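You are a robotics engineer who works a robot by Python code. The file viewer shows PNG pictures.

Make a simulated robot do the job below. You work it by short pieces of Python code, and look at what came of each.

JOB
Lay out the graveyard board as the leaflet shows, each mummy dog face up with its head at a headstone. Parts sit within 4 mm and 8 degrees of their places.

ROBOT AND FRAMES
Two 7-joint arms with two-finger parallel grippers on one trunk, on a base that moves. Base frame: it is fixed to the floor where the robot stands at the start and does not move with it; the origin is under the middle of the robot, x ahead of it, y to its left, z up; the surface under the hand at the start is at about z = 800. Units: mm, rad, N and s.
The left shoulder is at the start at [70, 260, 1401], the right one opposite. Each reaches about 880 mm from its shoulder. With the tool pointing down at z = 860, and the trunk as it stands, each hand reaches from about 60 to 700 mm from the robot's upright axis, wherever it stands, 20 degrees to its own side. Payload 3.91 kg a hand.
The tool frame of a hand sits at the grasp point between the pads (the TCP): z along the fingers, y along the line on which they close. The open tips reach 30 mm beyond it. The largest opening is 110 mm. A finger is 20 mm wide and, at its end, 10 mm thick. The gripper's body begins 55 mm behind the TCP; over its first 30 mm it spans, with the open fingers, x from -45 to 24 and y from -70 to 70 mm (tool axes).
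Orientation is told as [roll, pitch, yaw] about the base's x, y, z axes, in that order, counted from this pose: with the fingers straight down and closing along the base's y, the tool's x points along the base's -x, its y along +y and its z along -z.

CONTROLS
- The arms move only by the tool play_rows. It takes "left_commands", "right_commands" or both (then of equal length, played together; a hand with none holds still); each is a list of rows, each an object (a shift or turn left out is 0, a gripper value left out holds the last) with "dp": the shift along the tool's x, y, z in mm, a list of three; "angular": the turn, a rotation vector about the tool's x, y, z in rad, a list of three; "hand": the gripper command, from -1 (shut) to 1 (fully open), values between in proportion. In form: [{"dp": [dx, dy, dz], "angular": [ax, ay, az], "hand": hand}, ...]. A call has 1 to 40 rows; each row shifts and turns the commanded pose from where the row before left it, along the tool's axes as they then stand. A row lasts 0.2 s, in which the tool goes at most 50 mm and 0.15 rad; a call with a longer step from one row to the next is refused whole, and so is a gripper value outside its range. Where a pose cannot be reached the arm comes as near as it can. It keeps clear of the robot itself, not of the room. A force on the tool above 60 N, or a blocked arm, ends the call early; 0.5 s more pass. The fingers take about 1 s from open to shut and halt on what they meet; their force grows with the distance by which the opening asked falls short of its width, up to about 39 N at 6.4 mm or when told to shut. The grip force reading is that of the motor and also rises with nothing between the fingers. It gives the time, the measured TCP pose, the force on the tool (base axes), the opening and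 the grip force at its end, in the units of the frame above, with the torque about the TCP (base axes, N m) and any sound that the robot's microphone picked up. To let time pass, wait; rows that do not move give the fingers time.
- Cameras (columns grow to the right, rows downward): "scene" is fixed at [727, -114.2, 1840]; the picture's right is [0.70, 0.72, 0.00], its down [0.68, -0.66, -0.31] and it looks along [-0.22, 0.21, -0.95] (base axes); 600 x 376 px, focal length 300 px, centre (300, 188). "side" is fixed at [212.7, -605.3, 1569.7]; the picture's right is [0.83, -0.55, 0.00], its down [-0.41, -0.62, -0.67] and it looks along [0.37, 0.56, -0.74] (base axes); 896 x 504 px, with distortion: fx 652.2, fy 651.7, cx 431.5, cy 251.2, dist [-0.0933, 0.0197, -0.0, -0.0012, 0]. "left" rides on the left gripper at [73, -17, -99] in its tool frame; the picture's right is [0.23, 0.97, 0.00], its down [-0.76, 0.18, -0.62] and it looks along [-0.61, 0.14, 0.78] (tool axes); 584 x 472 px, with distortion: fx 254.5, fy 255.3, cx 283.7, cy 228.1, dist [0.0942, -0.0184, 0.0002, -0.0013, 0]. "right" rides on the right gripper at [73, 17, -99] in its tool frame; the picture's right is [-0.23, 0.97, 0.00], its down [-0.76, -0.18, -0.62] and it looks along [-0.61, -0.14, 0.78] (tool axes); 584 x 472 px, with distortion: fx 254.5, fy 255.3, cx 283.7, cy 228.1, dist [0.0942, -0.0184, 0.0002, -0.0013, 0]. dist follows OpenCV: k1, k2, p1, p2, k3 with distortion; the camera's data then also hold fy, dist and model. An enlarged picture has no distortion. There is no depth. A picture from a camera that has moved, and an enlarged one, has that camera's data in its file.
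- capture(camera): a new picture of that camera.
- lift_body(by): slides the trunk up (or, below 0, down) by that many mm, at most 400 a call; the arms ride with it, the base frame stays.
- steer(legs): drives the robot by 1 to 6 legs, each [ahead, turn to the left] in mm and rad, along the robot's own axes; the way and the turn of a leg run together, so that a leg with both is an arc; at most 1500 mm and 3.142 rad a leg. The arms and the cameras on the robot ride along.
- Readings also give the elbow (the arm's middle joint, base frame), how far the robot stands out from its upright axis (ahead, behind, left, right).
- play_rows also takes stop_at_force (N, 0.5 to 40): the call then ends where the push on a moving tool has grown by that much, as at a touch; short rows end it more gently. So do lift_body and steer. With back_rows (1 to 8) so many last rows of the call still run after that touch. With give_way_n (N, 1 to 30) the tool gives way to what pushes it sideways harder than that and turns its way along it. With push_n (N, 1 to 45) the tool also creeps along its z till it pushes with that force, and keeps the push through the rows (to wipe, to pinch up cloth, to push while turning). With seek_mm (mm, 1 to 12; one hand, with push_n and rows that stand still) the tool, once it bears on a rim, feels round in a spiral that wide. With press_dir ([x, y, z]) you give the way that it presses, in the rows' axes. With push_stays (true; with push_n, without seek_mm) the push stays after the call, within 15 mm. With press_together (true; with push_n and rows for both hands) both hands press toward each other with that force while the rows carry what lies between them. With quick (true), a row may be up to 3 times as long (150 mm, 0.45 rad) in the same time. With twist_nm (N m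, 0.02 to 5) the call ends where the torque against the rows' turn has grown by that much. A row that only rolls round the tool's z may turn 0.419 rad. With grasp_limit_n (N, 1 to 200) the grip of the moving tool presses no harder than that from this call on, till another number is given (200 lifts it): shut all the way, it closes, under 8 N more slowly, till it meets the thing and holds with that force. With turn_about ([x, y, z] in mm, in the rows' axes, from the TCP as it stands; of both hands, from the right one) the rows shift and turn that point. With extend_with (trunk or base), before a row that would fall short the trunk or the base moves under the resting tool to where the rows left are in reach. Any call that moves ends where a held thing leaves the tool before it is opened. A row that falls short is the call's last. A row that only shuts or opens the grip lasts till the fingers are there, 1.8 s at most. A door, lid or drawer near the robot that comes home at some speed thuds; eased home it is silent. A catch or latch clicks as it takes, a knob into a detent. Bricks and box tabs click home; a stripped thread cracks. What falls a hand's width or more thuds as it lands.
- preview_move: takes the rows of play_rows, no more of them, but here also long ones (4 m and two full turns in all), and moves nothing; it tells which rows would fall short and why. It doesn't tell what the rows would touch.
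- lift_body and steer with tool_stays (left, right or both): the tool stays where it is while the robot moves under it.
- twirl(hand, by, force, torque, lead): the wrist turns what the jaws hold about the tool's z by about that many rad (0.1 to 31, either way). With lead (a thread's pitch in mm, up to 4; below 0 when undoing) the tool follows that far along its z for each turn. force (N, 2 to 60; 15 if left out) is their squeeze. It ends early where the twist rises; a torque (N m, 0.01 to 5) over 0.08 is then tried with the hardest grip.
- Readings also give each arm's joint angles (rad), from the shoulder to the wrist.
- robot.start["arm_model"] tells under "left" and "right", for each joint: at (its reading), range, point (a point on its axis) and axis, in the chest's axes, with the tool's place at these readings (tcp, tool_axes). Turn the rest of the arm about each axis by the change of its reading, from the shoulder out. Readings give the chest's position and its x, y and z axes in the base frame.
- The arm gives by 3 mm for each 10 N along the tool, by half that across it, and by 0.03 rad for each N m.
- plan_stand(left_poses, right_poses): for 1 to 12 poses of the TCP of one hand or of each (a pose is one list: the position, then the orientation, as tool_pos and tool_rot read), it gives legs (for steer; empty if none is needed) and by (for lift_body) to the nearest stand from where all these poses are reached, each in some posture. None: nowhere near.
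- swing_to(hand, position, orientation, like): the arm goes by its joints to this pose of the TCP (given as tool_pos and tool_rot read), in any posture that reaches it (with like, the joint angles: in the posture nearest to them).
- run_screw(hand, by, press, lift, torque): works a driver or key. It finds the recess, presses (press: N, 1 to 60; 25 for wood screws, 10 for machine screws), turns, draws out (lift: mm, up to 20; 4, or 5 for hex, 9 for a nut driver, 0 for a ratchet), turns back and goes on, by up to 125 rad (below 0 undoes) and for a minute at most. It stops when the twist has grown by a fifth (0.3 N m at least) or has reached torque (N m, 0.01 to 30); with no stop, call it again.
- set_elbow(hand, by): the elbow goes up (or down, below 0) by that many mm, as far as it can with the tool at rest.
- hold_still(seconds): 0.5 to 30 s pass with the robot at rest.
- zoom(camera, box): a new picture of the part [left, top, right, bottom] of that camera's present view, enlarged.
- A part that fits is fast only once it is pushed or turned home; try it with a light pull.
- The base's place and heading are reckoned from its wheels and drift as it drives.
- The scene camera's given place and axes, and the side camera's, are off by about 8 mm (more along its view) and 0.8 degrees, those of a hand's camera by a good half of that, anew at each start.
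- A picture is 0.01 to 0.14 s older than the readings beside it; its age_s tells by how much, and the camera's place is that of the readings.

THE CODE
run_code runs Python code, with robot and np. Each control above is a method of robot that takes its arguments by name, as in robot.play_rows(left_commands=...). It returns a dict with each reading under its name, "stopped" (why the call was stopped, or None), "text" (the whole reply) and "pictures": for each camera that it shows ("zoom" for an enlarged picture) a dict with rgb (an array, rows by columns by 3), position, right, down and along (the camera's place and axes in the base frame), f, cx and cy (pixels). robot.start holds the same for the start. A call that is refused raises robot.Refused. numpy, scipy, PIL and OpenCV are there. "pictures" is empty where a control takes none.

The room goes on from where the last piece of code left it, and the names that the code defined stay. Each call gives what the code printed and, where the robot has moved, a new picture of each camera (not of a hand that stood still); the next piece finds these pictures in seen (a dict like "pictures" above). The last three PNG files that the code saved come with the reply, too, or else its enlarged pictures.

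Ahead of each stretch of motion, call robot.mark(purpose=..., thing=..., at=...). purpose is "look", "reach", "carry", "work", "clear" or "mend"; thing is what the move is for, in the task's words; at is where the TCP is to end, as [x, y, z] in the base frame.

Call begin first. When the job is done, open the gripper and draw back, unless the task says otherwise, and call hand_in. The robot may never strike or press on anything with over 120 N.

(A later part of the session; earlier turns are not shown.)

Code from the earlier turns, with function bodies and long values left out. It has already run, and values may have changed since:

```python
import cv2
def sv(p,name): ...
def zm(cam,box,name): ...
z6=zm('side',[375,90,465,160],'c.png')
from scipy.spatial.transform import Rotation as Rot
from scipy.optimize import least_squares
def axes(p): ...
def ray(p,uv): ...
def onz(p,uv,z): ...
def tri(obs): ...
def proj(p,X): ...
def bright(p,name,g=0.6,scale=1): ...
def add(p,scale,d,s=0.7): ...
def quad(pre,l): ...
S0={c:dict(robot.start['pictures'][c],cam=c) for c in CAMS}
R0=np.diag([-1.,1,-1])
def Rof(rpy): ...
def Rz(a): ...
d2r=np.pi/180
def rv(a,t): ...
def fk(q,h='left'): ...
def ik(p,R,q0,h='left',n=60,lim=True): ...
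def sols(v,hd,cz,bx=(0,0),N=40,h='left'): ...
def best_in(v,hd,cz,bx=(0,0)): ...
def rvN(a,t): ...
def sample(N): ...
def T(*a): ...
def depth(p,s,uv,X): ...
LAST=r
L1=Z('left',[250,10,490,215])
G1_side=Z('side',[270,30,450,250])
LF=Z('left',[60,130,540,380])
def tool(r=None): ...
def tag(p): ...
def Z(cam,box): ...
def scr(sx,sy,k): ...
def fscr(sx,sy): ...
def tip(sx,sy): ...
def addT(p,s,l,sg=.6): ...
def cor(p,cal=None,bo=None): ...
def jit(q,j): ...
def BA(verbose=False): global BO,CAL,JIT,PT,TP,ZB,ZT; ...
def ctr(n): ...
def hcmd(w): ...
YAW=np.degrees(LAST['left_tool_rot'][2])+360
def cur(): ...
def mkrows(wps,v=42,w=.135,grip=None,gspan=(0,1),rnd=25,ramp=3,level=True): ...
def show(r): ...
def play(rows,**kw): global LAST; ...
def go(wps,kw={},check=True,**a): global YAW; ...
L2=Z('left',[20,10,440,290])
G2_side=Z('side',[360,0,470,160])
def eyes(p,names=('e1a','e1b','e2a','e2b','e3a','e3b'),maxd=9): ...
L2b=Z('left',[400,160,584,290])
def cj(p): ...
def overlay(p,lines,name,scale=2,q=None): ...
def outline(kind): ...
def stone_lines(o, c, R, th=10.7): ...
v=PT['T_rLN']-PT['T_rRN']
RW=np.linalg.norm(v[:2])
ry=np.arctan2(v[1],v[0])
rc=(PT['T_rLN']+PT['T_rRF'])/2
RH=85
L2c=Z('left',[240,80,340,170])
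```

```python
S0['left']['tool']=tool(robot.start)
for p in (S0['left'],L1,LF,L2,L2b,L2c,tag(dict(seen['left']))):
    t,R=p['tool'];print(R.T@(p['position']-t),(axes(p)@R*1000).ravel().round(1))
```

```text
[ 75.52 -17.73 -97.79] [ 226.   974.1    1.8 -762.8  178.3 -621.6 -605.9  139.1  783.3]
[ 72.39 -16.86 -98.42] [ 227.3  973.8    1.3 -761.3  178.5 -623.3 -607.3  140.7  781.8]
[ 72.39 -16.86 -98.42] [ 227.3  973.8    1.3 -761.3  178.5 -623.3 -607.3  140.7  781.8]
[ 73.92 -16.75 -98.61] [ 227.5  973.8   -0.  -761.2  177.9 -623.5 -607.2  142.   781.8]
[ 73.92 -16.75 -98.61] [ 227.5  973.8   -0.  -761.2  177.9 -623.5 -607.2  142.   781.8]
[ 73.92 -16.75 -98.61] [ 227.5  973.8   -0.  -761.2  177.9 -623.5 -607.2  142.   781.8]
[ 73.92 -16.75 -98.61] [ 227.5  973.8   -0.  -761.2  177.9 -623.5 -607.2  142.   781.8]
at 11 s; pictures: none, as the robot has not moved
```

```python
CT=np.array([73.3,-17.05,-98.6]);AT=np.array([[227,973.9,0],[-761.6,177.5,-623.2],[-606.9,141.5,782.1]])/1000;U,_,Vt=np.linalg.svd(AT);AT=U@Vt
def tool_from_cam(p):
    U,_,Vt=np.linalg.svd(axes(p));R=(U@Vt).T@AT;return np.array(p['position'])-R@CT,R
def rpy(R): return Rot.from_matrix(R@R0).as_euler('xyz')
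for p in (S0['left'],L1,L2):
    t,R=tool_from_cam(p);print(t,np.degrees(rpy(R)))
print('commanded delta',np.array([716,230,985])-L1['tool'][0],'cam delta',tool_from_cam(L2)[0]-tool_from_cam(L1)[0])
t1=tool_from_cam(L1);t2=tool_from_cam(L2)
for p in (L1,G1_side,LF):p['tool']=t1
for p in (L2,G2_side,L2b,L2c):p['tool']=t2
BA()
v=PT['T_rLN']-PT['T_rRN'];RW=np.linalg.norm(v[:2]);ry=np.arctan2(v[1],v[0]);rc=(PT['T_rLN']+PT['T_rRF'])/2;print(RW,ry/d2r,rc, 'in tool',t2[1].T@(rc-t2[0]))
print(LAST['pictures'].keys())
```

```text
[ 392.64  351.02 1149.14] [-0.07  0.03  0.  ]
[ 442.79 -177.62 1150.73] [ -0.01  -0.03 -64.56]
[716.76 228.27 984.35] [-0.05  0.03 82.25]
commanded delta [ 273.7  406.8 -165.9] cam delta [ 273.97  405.89 -166.39]
rms 0.55 ZB,ZT [828.01 803.74] sd pt [0.5  0.55 2.36] BO [ 1.02  0.61 10.18] TP [ 22.79  25.29  46.01 -66.59   5.54  16.38 -50.78   9.41  26.92   0.84]
left [-4.71 -0.86  0.28  6.95 -1.73  1.98] +- [0.22 1.4  1.77 1.57 1.35 0.99]
jit [ 319.4  334.1 1247.8] [ 0.05 -0.05  0.35  0.92 -1.4  -0.04]
jit [ 395.9 -118.7 1249.3] [ 0.09  0.09 -0.25  0.48  0.42 -0.24]
jit [ 723.7  153.4 1083. ] [ 0.14 -0.11 -0.01 -0.13  0.16  0.61]
s1 [ 499.52 -246.68  828.01] s2 [ 487.49 -177.68  828.01] s3 [ 475.48 -108.65  828.01] g1 [ 587.98 -231.14  828.01] g2 [ 575.97 -162.18  828.  ] g3 [563.97 -93.19 828.01] board yaw 99.85198843512802
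38.91991319871328 82.71056019817239 [714.96 227.92 803.58] in tool [  0.49   1.89 180.76]
dict_keys([])
at 11 s; pictures: none, as the robot has not moved
```

```python
def fixpose():
    p=robot.capture(camera='left')['pictures']['left'];t,R=tool_from_cam(p)
    LAST['raw_pos']=LAST['left_tool_pos'];DIFF.append(R.T@(np.array(LAST['raw_pos'])-t));LAST['left_tool_pos']=t;LAST['left_tool_rot']=rpy(R)
DIFF=[]
def show(r):
    print('t',r['time_s'],'stop',r['stopped'],'pos',r['left_tool_pos'],'rot',np.degrees(r['left_tool_rot']),'F',r['left_force'],'M',r['left_ft_torque'],'w',r['left_grip_width'],'gf',r['left_grasp_force'])
    print('   q',r['left_joint angles'],'elbow',r['left_elbow'],'chest',r['chest position'])
    known=set(robot.start.keys())|{'raw_pos'}
    for k in r:
        if k not in known and 'allow a turn' not in k: print('   ',k,r[k])
def play(rows,**kw):
    global LAST
    LAST=dict(robot.play_rows(left_commands=rows,**kw));fixpose();show(LAST);return LAST
def go(wps,kw={},check=True,tail=[],**a):
    global YAW
    rows,P=mkrows(wps,**a)
    if check:
        t=robot.preview_move(left_commands=rows)['text']
        if 'every row is in reach' not in t: raise RuntimeError(t)
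    r=play(rows+tail,**kw);YAW=wps[-1][3];return r
LAST=dict(LAST);fixpose()
robot.mark(purpose='reach',thing='round headstone',at=[715.2,228,882])
go([[715.2,228,945,82.3],[715.2,228,882,82.3]],v=22,grip=30)
p=Z('left',[220,110,380,290]);RH=81;overlay(p,stone_lines(outline('round'),rc,Rz(ry)),'a.png')
t,R=tool();print(R.T@(rc-t))
```

```text
t 12.9 stop None pos [714.91 228.12 882.18] rot [ 0.01 -0.06 82.39] F [-0.3, 0.5, 0.0] M [-0.02, -0.01, -0.02] w 29.9 gf 0.1
   q [0.981, 0.983, 2.531, 0.96, 1.026, -0.014, -1.098] elbow [579.6, 80.2, 1271.0] chest [-44.0, 27.7, 1401.3]
[ 0.28 -0.09 78.6 ]
at 13 s; pictures: scene, left, side, a.png
```

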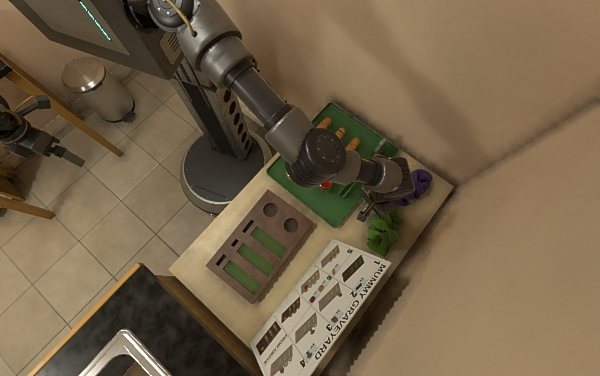

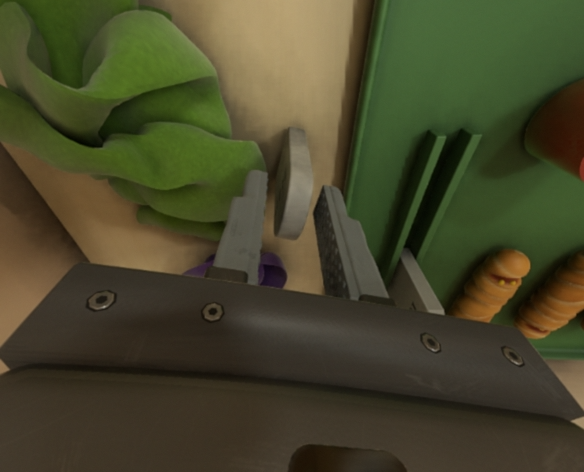

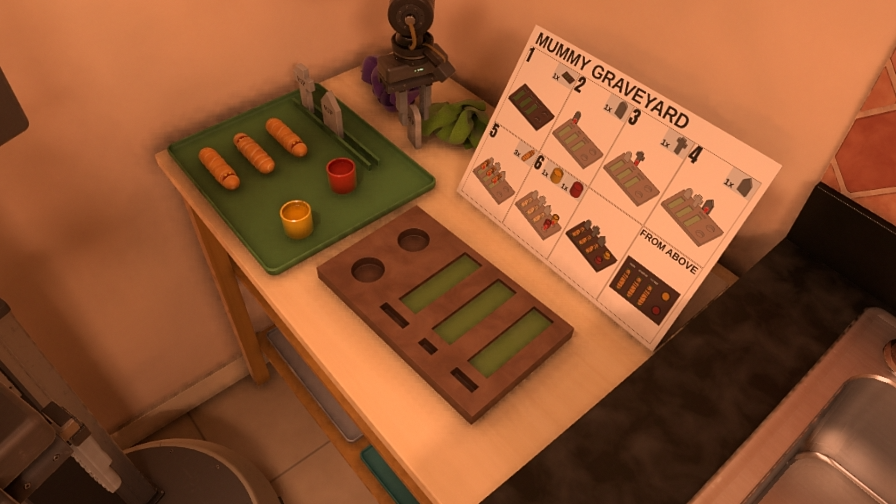

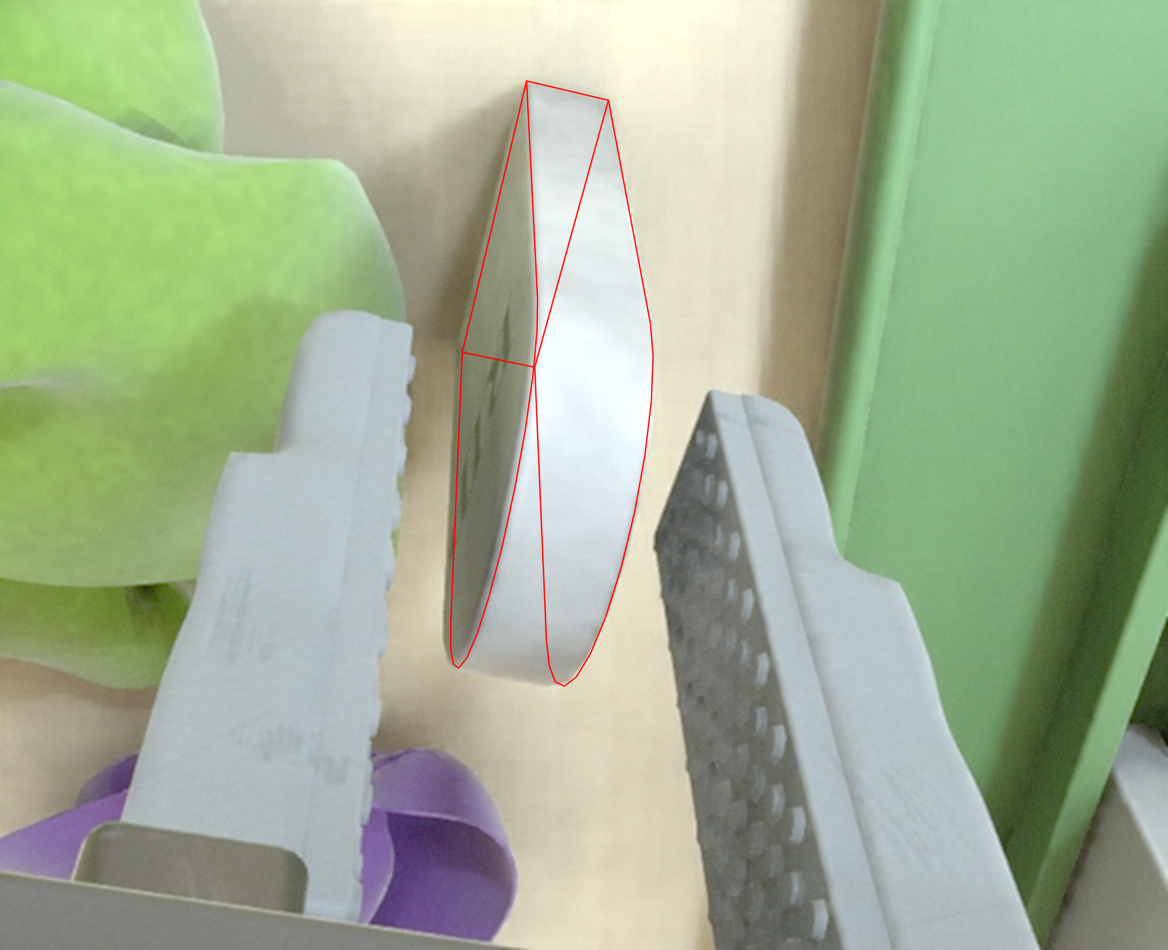

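```python
play([{'hand':-1}],grasp_limit_n=25)
t,R=tool();HELD=(R.T@(rc-t),R.T@Rz(ry));print(HELD)
p=Z('left',[220,110,380,290]);overlay(p,stone_lines(outline('round'),rc,Rz(ry)),'a.png',1)
BY=99.85
s=ctr('B_s1');wp=[[715,228,955,82.3],[s[0],s[1],965,BY],[s[0],s[1],916,BY]]
rows,P=mkrows(wp,rnd=45);print(len(rows),robot.preview_move(left_commands=rows)['text'])
```

```text
t 14.0 stop None pos [715.2  228.37 882.15] rot [ 0.07 -0.02 82.38] F [-0.4, -0.2, -0.2] M [0.03, 0.0, 0.0] w 11.7 gf 22.2
   q [0.979, 0.983, 2.534, 0.956, 1.026, -0.012, -1.098] elbow [579.7, 82.1, 1272.3] chest [-43.8, 27.8, 1401.3]
    left_mean force [0.16, -0.02, -0.16]
    right_mean force [0.02, 0.21, 0.12]
(array([ 0.51,  0.08, 78.57]), array([[-1.  ,  0.01, -0.  ],
       [ 0.01,  1.  ,  0.  ],
       [ 0.  ,  0.  , -1.  ]]))
18 every row is in reach
at 14 s; pictures: scene, left, side, a.png
```

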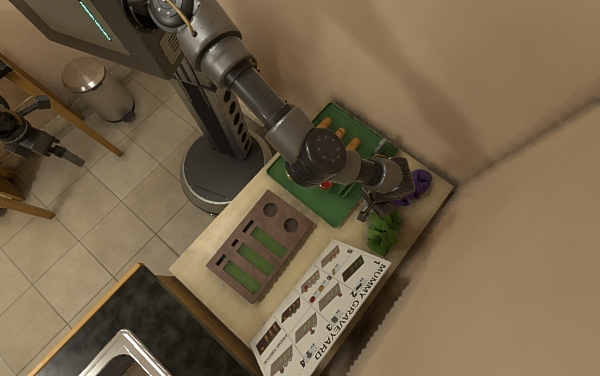

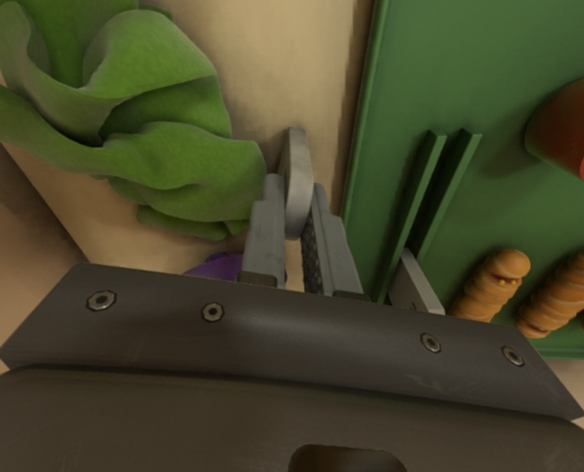

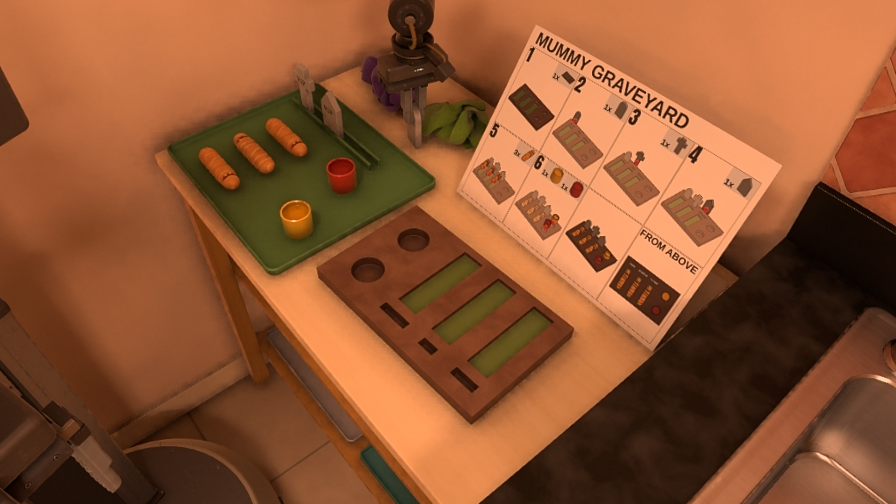

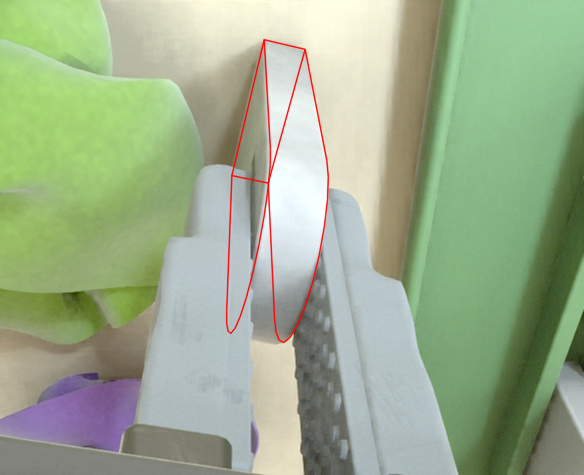

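```python
robot.mark(purpose='carry',thing='round headstone',at=[float(s[0]),float(s[1]),889])
go(wp,rnd=45,v=38,check=False)
def qlines(n): return np.array([PT['B_'+n+k] for k in ['NL','FL','FR','NR','NL']])
def held_lines(kind):
    t,R=tool();return stone_lines(outline(kind),t+R@HELD[0],R@HELD[1])
def boxat(cam,X,h,w=None):
    p=robot.capture(camera=cam)['pictures'][cam];p['cam']=cam;tag(p);u=proj(cor(p),X)[0];H,W=p['rgb'].shape[:2];w=w or h
    return [max(0,u[0]-w),max(0,u[1]-h),min(W,u[0]+w),min(H,u[1]+h)]
L3=Z('left',[220,80,380,210]);overlay(L3,held_lines('round')+[qlines(n) for n in['s1','g1']],'a.png')
G3=Z('side',boxat('side',s+[0,0,20],42));overlay(G3,held_lines('round')+[qlines(n) for n in['s1','g1']],'b.png')
```

```text
t 18.2 stop None pos [ 497.63 -244.81  915.27] rot [-0.14  0.15 99.86] F [-0.6, 0.5, -1.0] M [0.01, -0.02, -0.03] w 11.7 gf 22.3
   q [1.445, -0.229, 2.243, 1.588, 0.869, -0.136, -0.054] elbow [323.7, -281.6, 1333.0] chest [-44.1, 27.4, 1401.8]
at 18 s; pictures: scene, left, side, a.png, b.png
```

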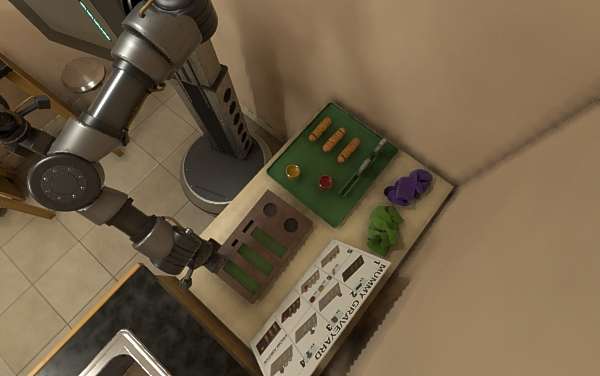

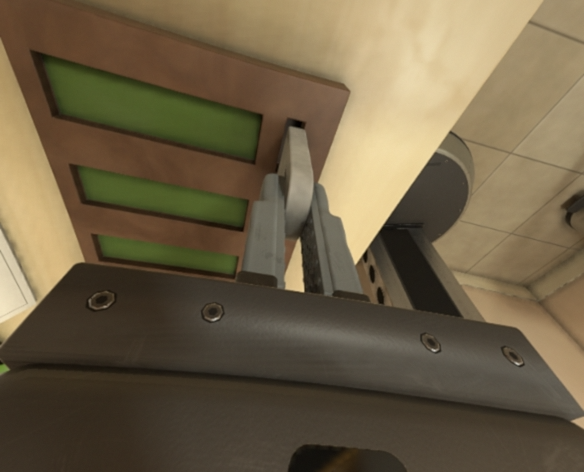

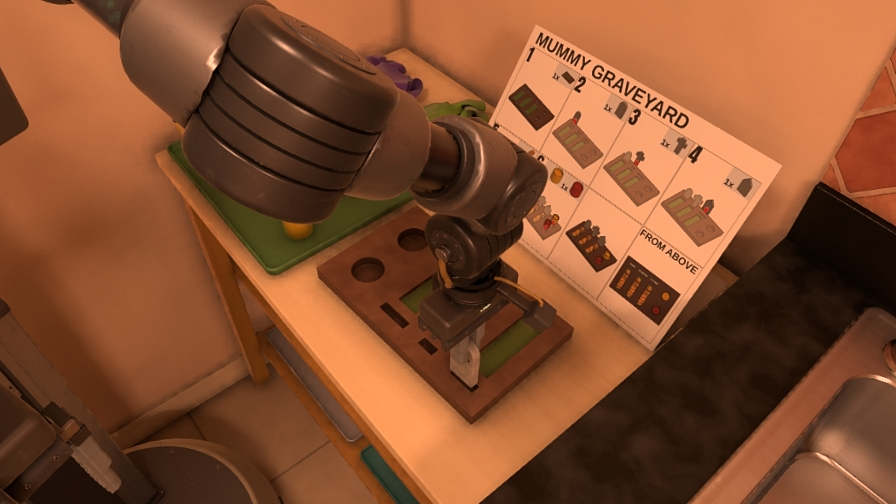

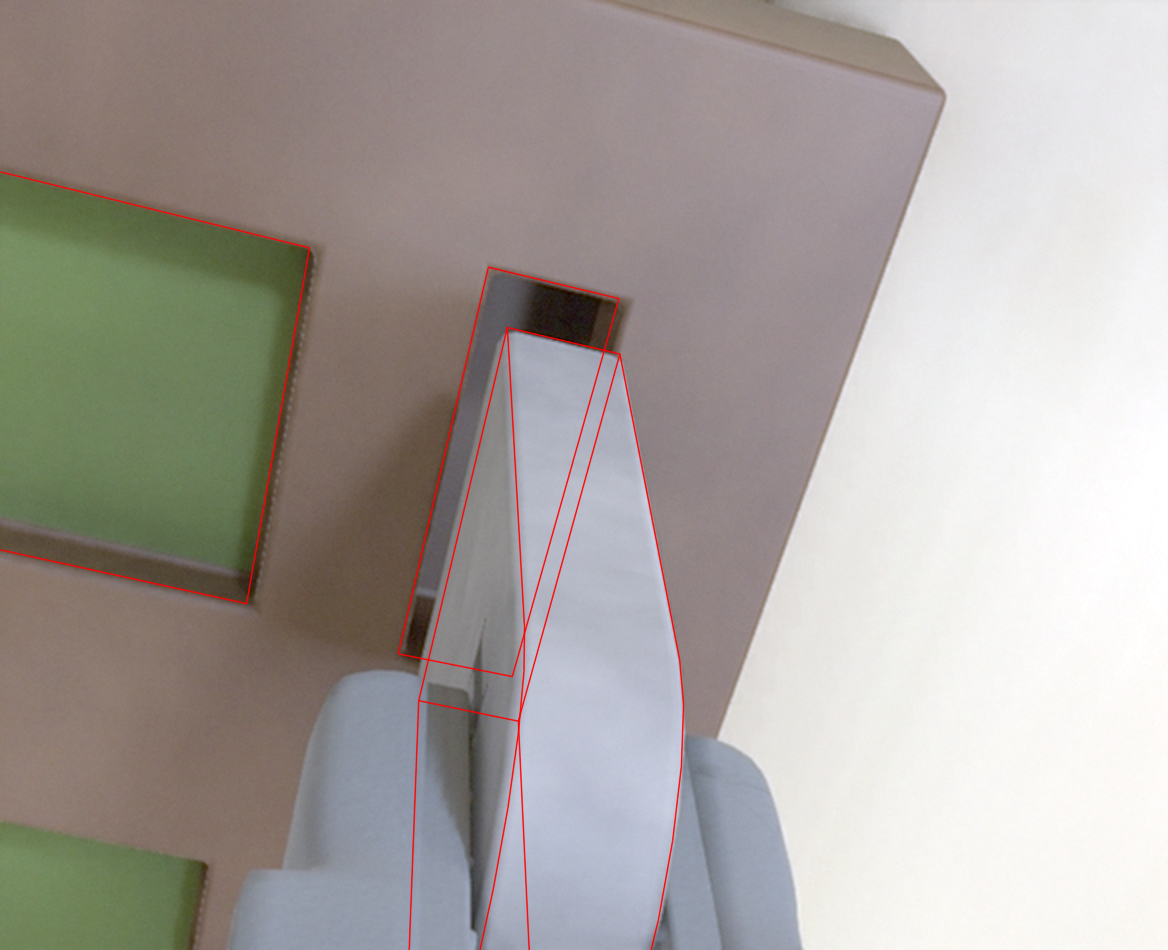

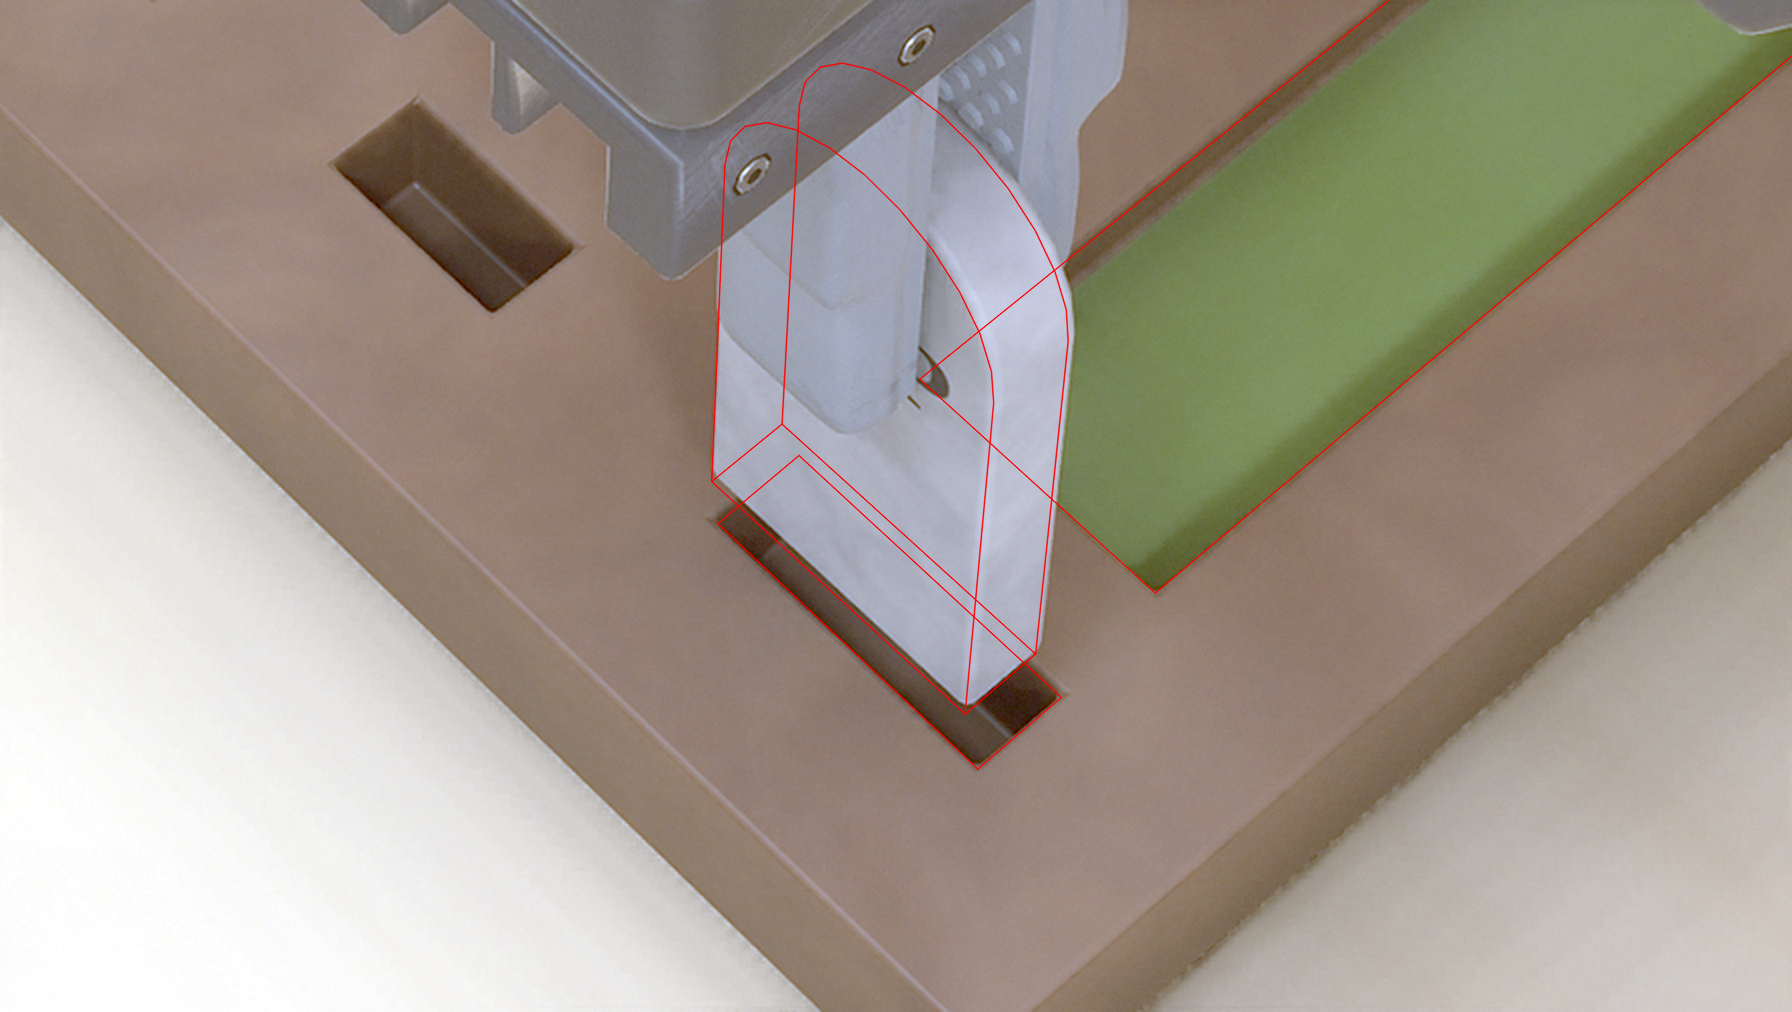

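```python
def heldpos(): 
    t,R=tool();return t+R@HELD[0]
def aim(X,yaw):  # tool pose that puts the held thing's reference at X
    return [*(np.array(X)-Rof([0,0,yaw*d2r])@HELD[0]),yaw]
tg=s+[-0.6,-0.1,0]
print(heldpos()-tg)
go([aim(tg+[0,0,2.5],BY)],v=4,check=False,ramp=1);print(heldpos()-tg)
L3=Z('left',[250,95,340,170]);overlay(L3,held_lines('round')+[qlines(n) for n in['s1','g1']],'a.png',1)
G3=Z('side',boxat('side',s+[0,0,10],30));overlay(G3,held_lines('round')+[qlines(n) for n in['s1','g1']],'b.png',1)
```

```text
[-1.06  1.29  8.7 ]
t 19.1 stop None pos [ 498.55 -247.88  910.93] rot [ 0.14 -0.31 99.76] F [0.0, -0.1, -0.8] M [0.01, -0.03, 0.01] w 11.7 gf 21.9
   q [1.433, -0.22, 2.244, 1.553, 0.867, -0.117, -0.038] elbow [326.4, -283.2, 1328.1] chest [-44.0, 27.5, 1401.8]
[-0.62 -1.23  4.36]
at 19 s; pictures: scene, left, side, a.png, b.png
```

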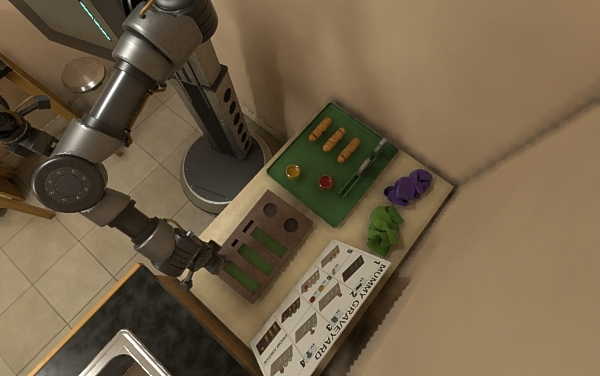

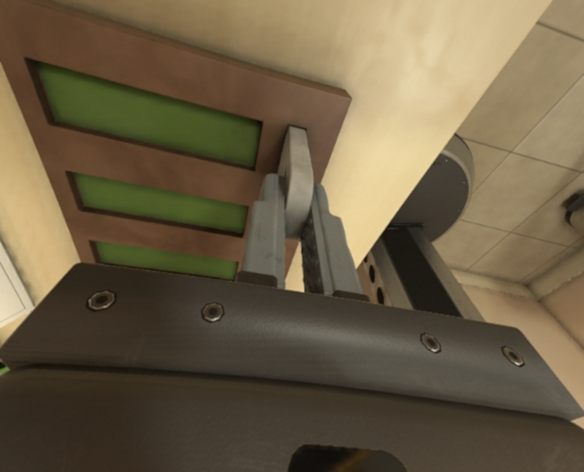

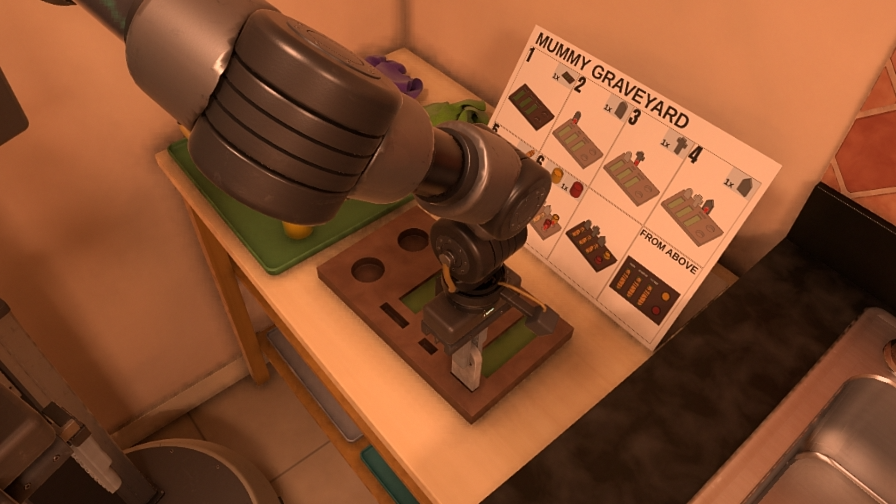

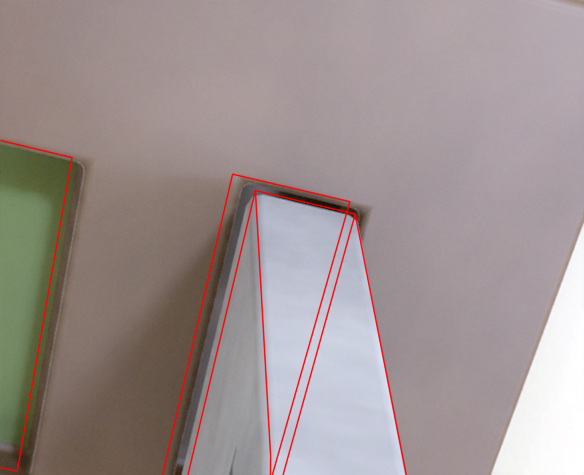

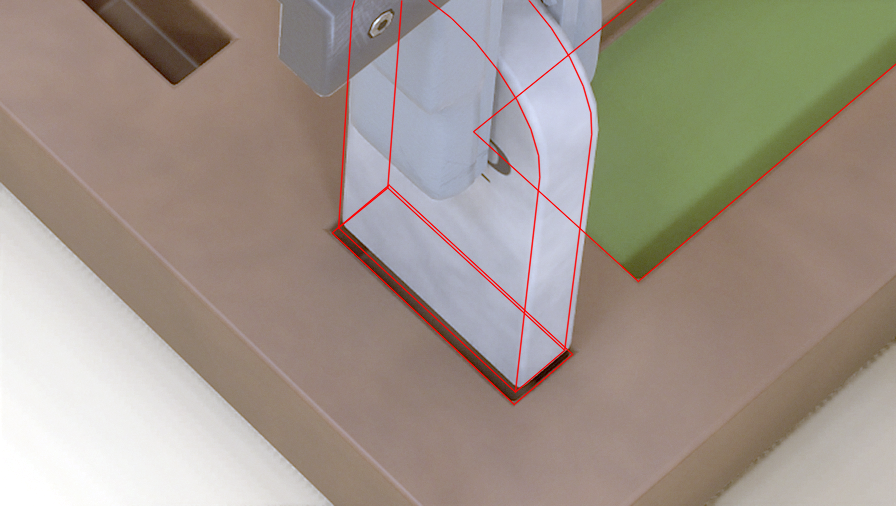

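```python
def wrows(steps):
    t,R=tool();return [{'dp':(R.T@np.array(d,float)).tolist()} for d in steps]
play(wrows([[-0.15,0.9,-2]]+[[0,0,-3.5]]*6),stop_at_force=4);print(heldpos()-tg)
G3=Z('side',boxat('side',s+[0,0,10],30));overlay(G3,held_lines('round')+[qlines(n) for n in['s1','g1']],'b.png',1)
```

```text
t 21.2 stop stopped in row 7 (left hand): the force on the tool changed by as much as was asked; the commanded pose now lies on the row's line, as far along as the tool got pos [ 499.36 -246.19  890.46] rot [ 0.4  -0.11 99.76] F [-0.3, 0.5, -1.4] M [0.02, -0.04, 0.03] w 11.7 gf 22.5
   q [1.401, -0.199, 2.276, 1.508, 0.831, -0.122, -0.026] elbow [332.4, -276.8, 1318.0] chest [-43.6, 27.2, 1402.2]
    stopped in row 7 (left hand) the force on the tool changed by as much as was asked; the commanded pose now lies on the row's line, as far along as the tool got
[ -0.11   0.13 -16.12]
at 21 s; pictures: scene, left, side, b.png
```

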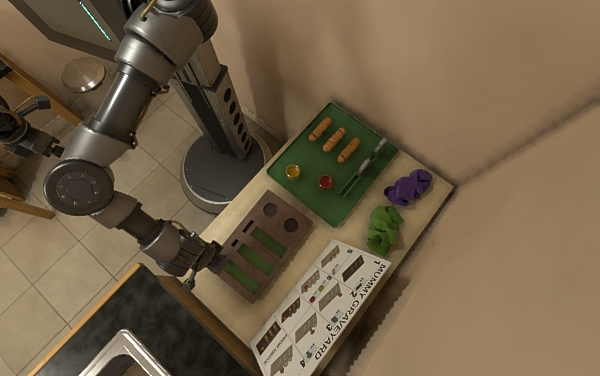

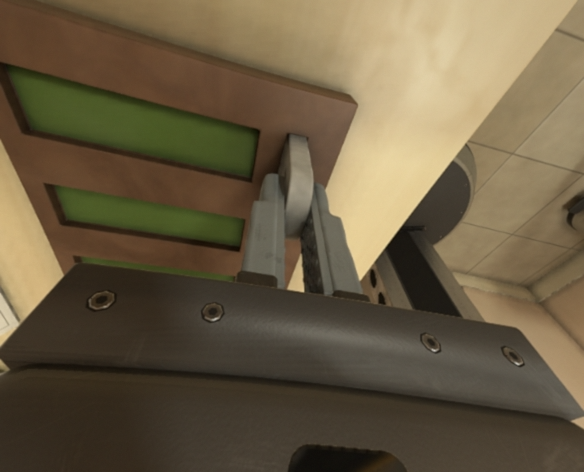

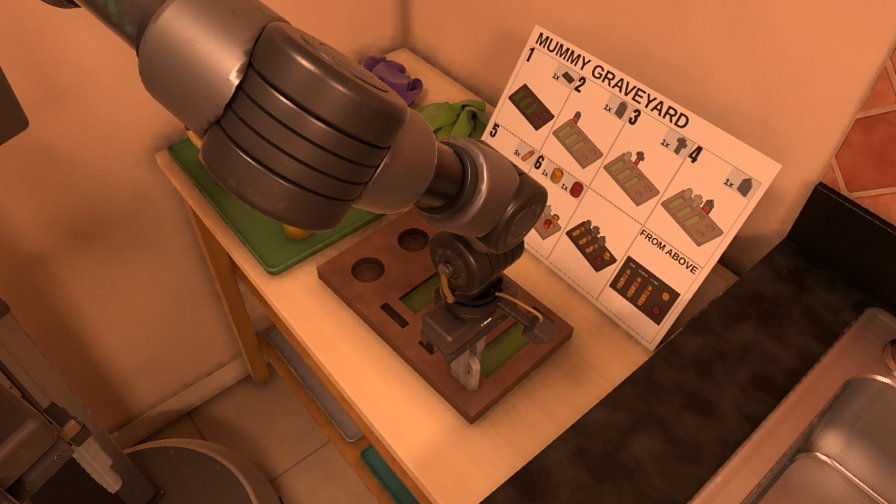

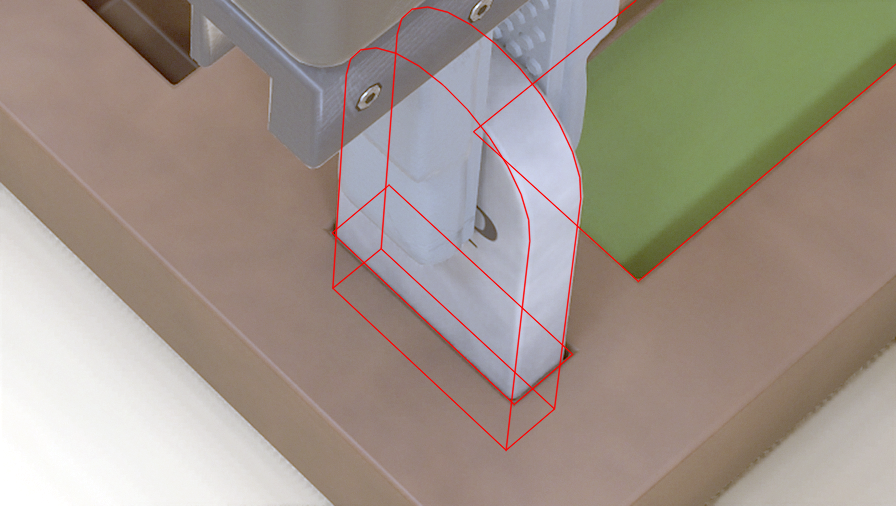

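```python
cc=np.mean([PT['C_top'+k] for k in ['LF','LN','RF','RN']]+[PT['C_arm'+k] for k in ['LF','LN','RF','RN']],0)
v=PT['C_armLF']+PT['C_armLN']-PT['C_armRF']-PT['C_armRN'];cy=np.degrees(np.arctan2(v[1],v[0]));cc[2]=808.8;print(cc,cy)
c0=cur();wp=[[c0[0],c0[1],975,c0[3]],[cc[0],cc[1]-5,975,cy],[cc[0],cc[1],955,cy]]
print(robot.preview_move(left_commands=mkrows(wp,rnd=40)[0])['text'])
robot.mark(purpose='clear',thing='round headstone',at=[float(c0[0]),float(c0[1]),975])
play([{'hand':hcmd(34)}])
robot.mark(purpose='reach',thing='cross headstone',at=[float(cc[0]),float(cc[1]),900])
go(wp,rnd=40)
def outline(kind):
    if kind=='round':
        w,h=RW,RH;t=np.linspace(0,np.pi,13);return np.r_[[[-w/2,0],[w/2,0]],np.c_[w/2*np.cos(t),h-w/2+w/2*np.sin(t)],[[-w/2,0]]]
    if kind=='cross':
        a,b=12.5,28.9;h=[[a,0],[a,59.5],[b,59.5],[b,79.8],[a,79.8],[a,98.2]]
    if kind=='point': h=[[24.9,0],[24.9,62.4],[0,91.7]]
    h=np.array(h);return np.r_[[h[0]*[-1,1]],h,h[::-1]*[-1,1]]
p=Z('left',[220,80,380,230]);overlay(p,stone_lines(outline('cross'),cc,Rz(cy*d2r)),'a.png')
```

```text
[590.17 417.63 808.8 ] 96.6475159824423
every row is in reach
t 22.0 stop None pos [ 497.35 -245.52  890.84] rot [ 0.41 -0.09 99.76] F [0.6, -0.1, 0.1] M [0.01, 0.02, -0.01] w 33.5 gf 0.1
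   q [1.401, -0.201, 2.278, 1.51, 0.829, -0.124, -0.024] elbow [329.5, -278.1, 1318.5] chest [-44.2, 27.4, 1401.5]
    left_mean force [0.33, 0.13, -0.39]
    right_mean force [0.08, -0.12, 0.06]
t 26.6 stop None pos [591.41 418.06 954.35] rot [ 0.01 -0.11 96.35] F [-0.6, 0.3, -0.2] M [-0.02, -0.01, 0.02] w 33.5 gf 0.1
   q [1.361, 1.504, 2.543, 1.34, 0.817, 0.145, -1.672] elbow [563.4, 237.7, 1374.3] chest [-44.2, 27.8, 1401.1]
at 27 s; pictures: scene, left, side, a.png
```

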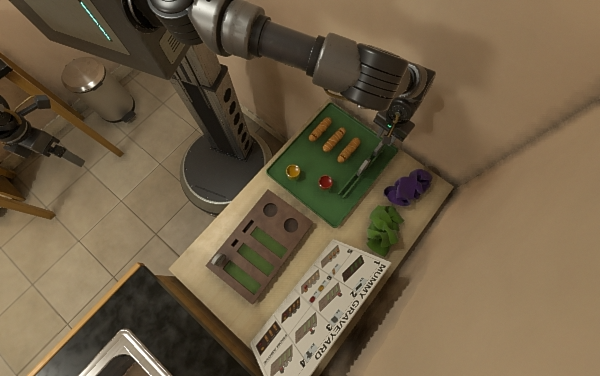

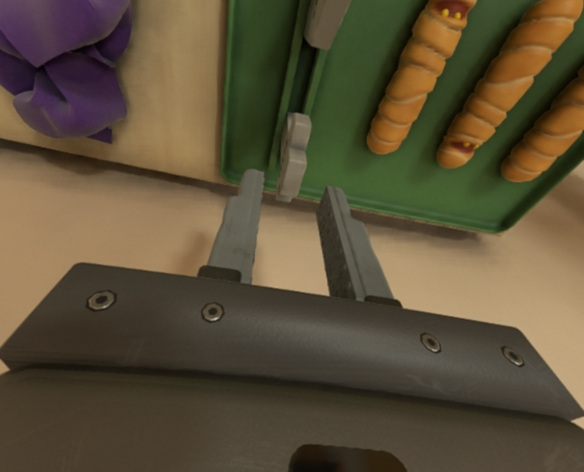

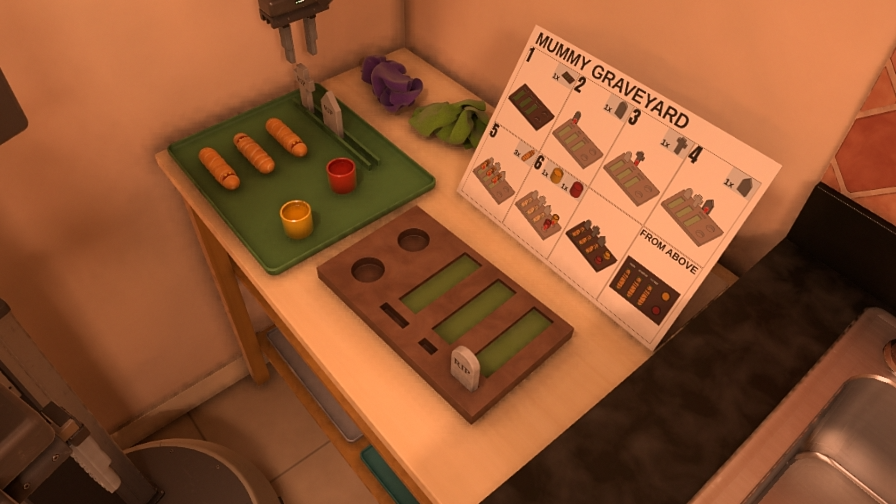

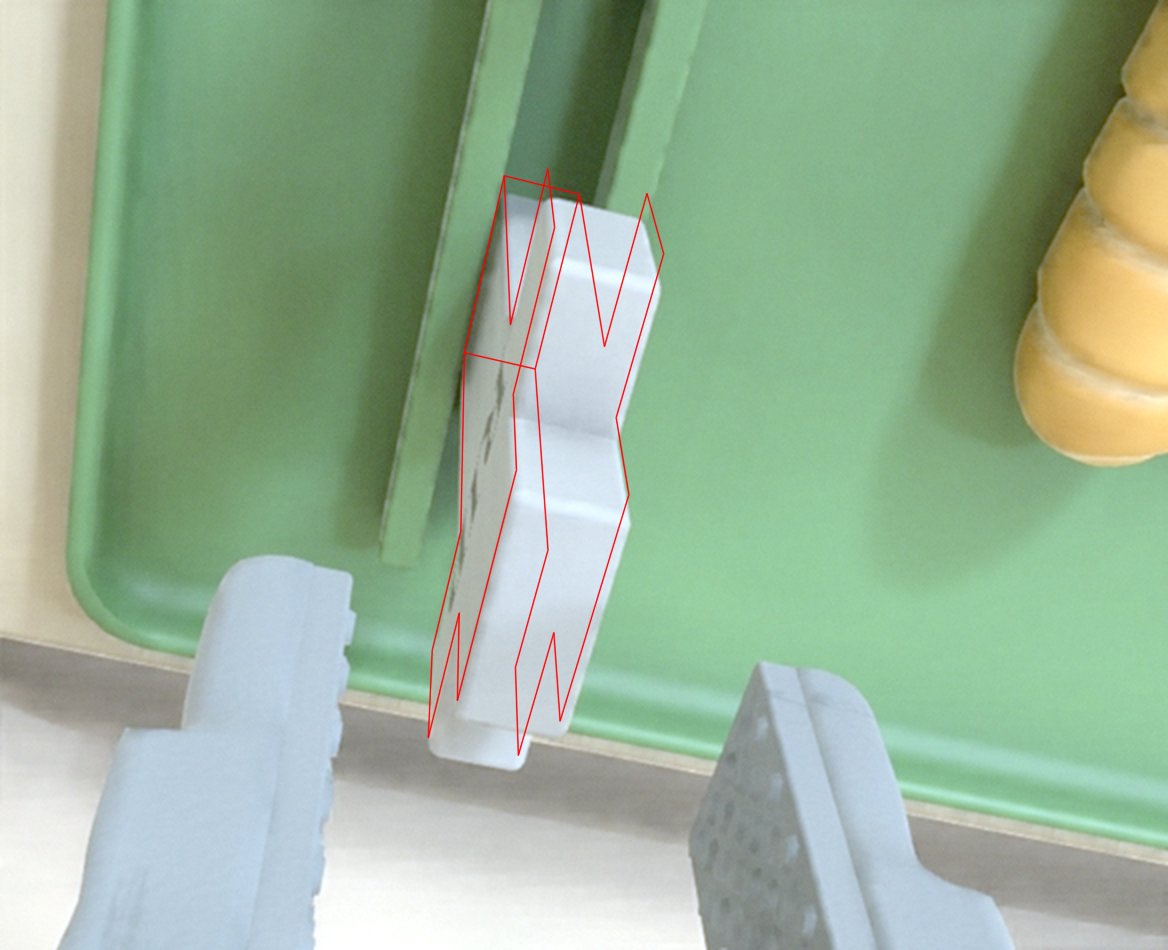

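```python
print(LAST['raw_pos'],np.array(DIFF))
def fitshift(p,s,pts,prior=(3,3,1)):
    # shift d of the world points so that they match the picture
    q=cor(p);X=np.array([a for a,b in pts],float);uv=np.array([b for a,b in pts],float)/s
    r=least_squares(lambda d:np.r_[(proj(q,X+d)-uv).ravel()/1.5,d/np.array(prior)],np.zeros(3));print('shift',r.x,'res',np.abs(r.fun[:-3]).max()*1.5);return r.x
Rc=Rz(cy*d2r);Lc=lambda x,y,z:cc+Rc@np.array([x,y,z])
d=fitshift(p,2,[(Lc(-28.9,-5.35,79.8),(551,258)),(Lc(-28.9,5.35,79.8),(662,283)),(Lc(-12.5,-5.35,98.2),(514,494)),(Lc(-12.5,5.35,98.2),(631,518)),(Lc(12.5,5.35,98.2),(566,738)),(Lc(28.9,5.35,79.8),(521,772)),(Lc(28.9,-5.35,79.8),(428,753)),(Lc(-12.5,-5.35,0),(505,193))])
go([[cc[0]+d[0],cc[1]+d[1],940,cy],[cc[0]+d[0],cc[1]+d[1],897+d[2],cy]],v=20,check=False,rnd=10)
play([{'hand':-1}],grasp_limit_n=25)
HELD=(np.array([0,0,897-808.8]),np.diag([-1.,1,-1]))
p=Z('left',[220,90,380,290]);overlay(p,held_lines('cross'),'a.png')
```

```text
[593.3, 416.7, 954.8] [[-0.59 -0.36  0.05]
 [-1.3   0.69  0.09]
 [-1.24  0.77  0.15]
 [-0.74  0.11  0.07]
 [-1.31 -0.49  1.04]
 [-0.73  1.98 -1.53]
 [ 0.6   1.68 -0.95]
 [ 1.56 -1.73 -0.45]]
shift [-1.02  2.48 -0.63] res 2.8116140728117216
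t 28.1 stop None pos [589.15 419.17 898.51] rot [ 0.1  -0.14 96.83] F [0.1, 0.3, 0.5] M [-0.01, -0.05, 0.04] w 33.5 gf 0.0
   q [1.831, 1.698, 2.487, 1.244, 0.41, 0.269, -1.892] elbow [532.6, 288.5, 1357.7] chest [-43.7, 27.4, 1401.2]
t 29.4 stop None pos [588.73 418.97 897.93] rot [-0.09  0.27 96.7 ] F [0.2, -0.2, -0.4] M [0.02, 0.01, 0.02] w 11.6 gf 24.3
   q [1.831, 1.705, 2.487, 1.241, 0.417, 0.267, -1.894] elbow [530.0, 291.4, 1362.3] chest [-43.8, 27.5, 1401.2]
    left_mean force [0.14, -0.3, 0.01]
    right_mean force [0.01, 0.24, -0.18]
at 29 s; pictures: scene, left, side, a.png
```

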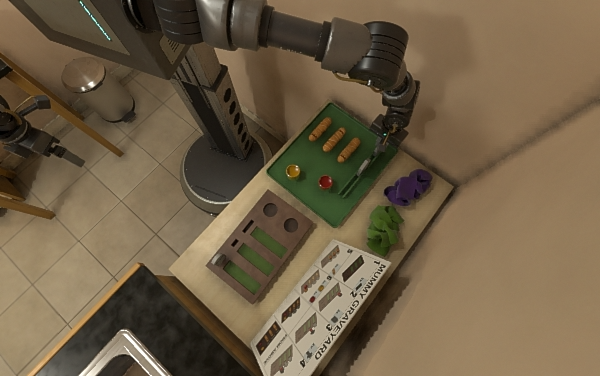

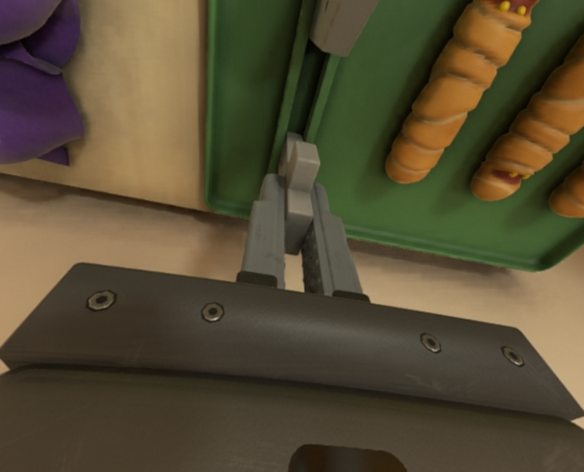

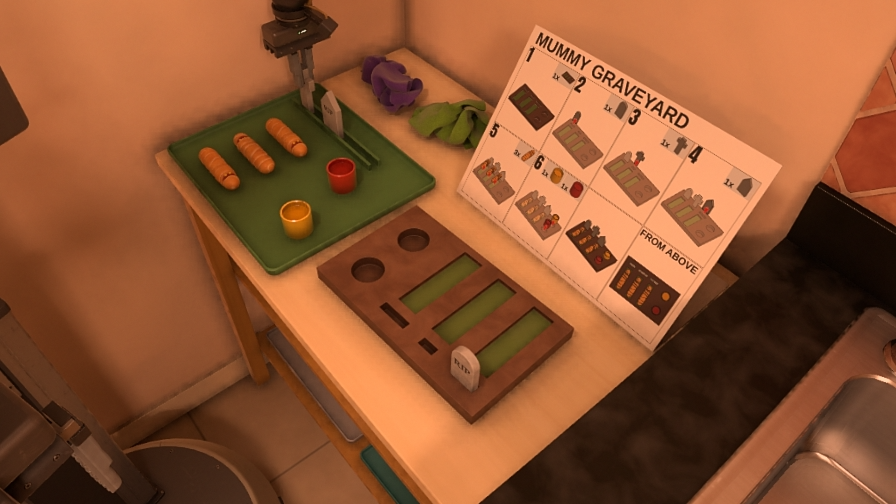

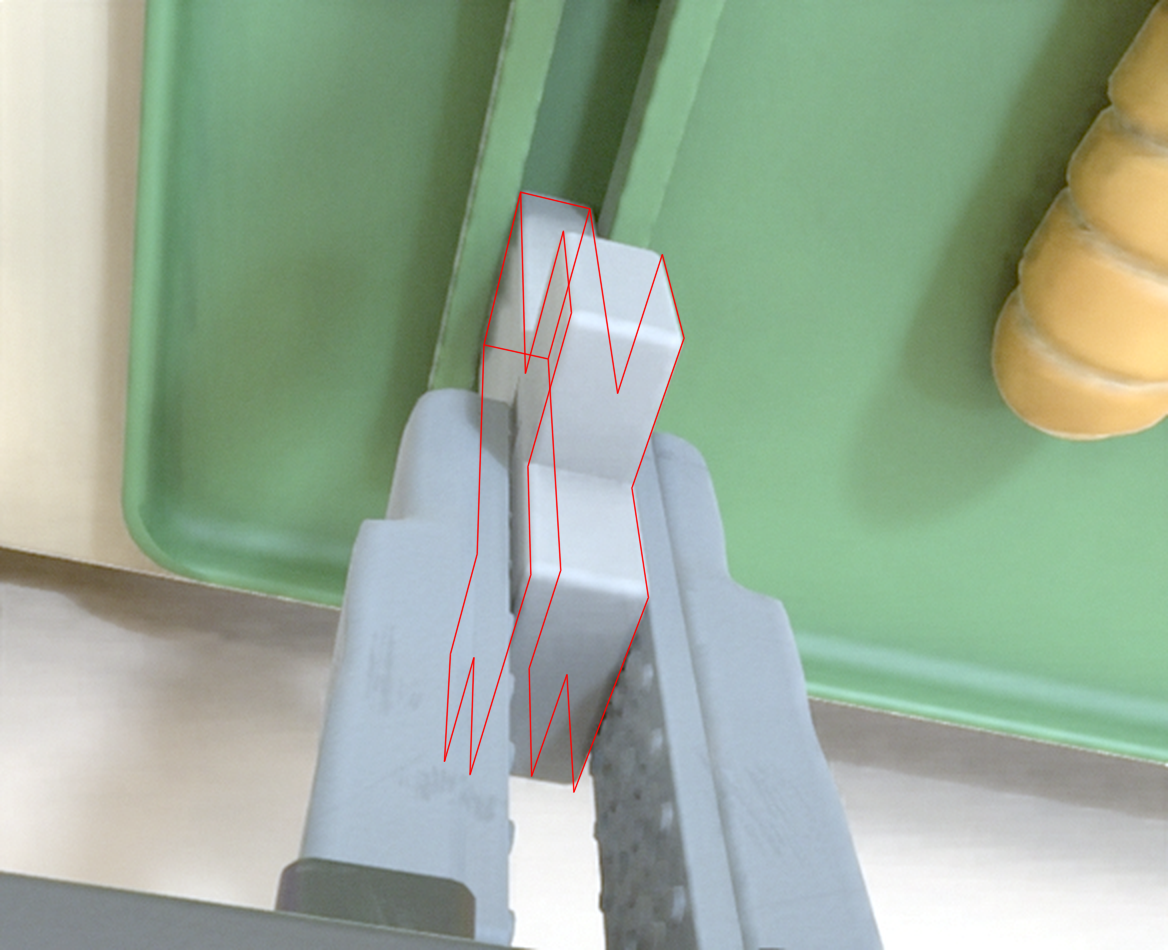

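```python
s=ctr('B_s2');tg=s+[-0.8,0.1,0];c0=cur()
robot.mark(purpose='carry',thing='cross headstone',at=[float(s[0]),float(s[1]),899])
go([[c0[0],c0[1],965,c0[3]],[c0[0]-25,c0[1]-50,1010,c0[3]],aim(tg+[0,0,60],BY),aim(tg+[0,0,5],BY)],rnd=35,v=38)
def look(kind,n):
    global LH,GS
    LH=Z('left',[250,95,340,170]);overlay(LH,held_lines(kind)+[qlines(n)],'a.png',2)
    GS=Z('side',boxat('side',s+[0,0,10],28));overlay(GS,held_lines(kind)+[qlines(n)],'b.png',2);print(heldpos()-tg,DIFF[-1])
look('cross','s2')
```

```text
t 34.3 stop None pos [ 488.   -180.14  919.28] rot [-0.36  0.01 99.91] F [0.7, 0.3, -0.6] M [0.01, -0.01, 0.02] w 11.6 gf 23.4
   q [1.457, -0.185, 2.288, 1.794, 0.859, -0.262, -0.255] elbow [340.2, -278.6, 1337.1] chest [-44.4, 27.6, 1400.4]
[ 1.87 -2.47  3.07] [-1.07 -0.49 -0.41]
at 34 s; pictures: scene, left, side, a.png, b.png
```

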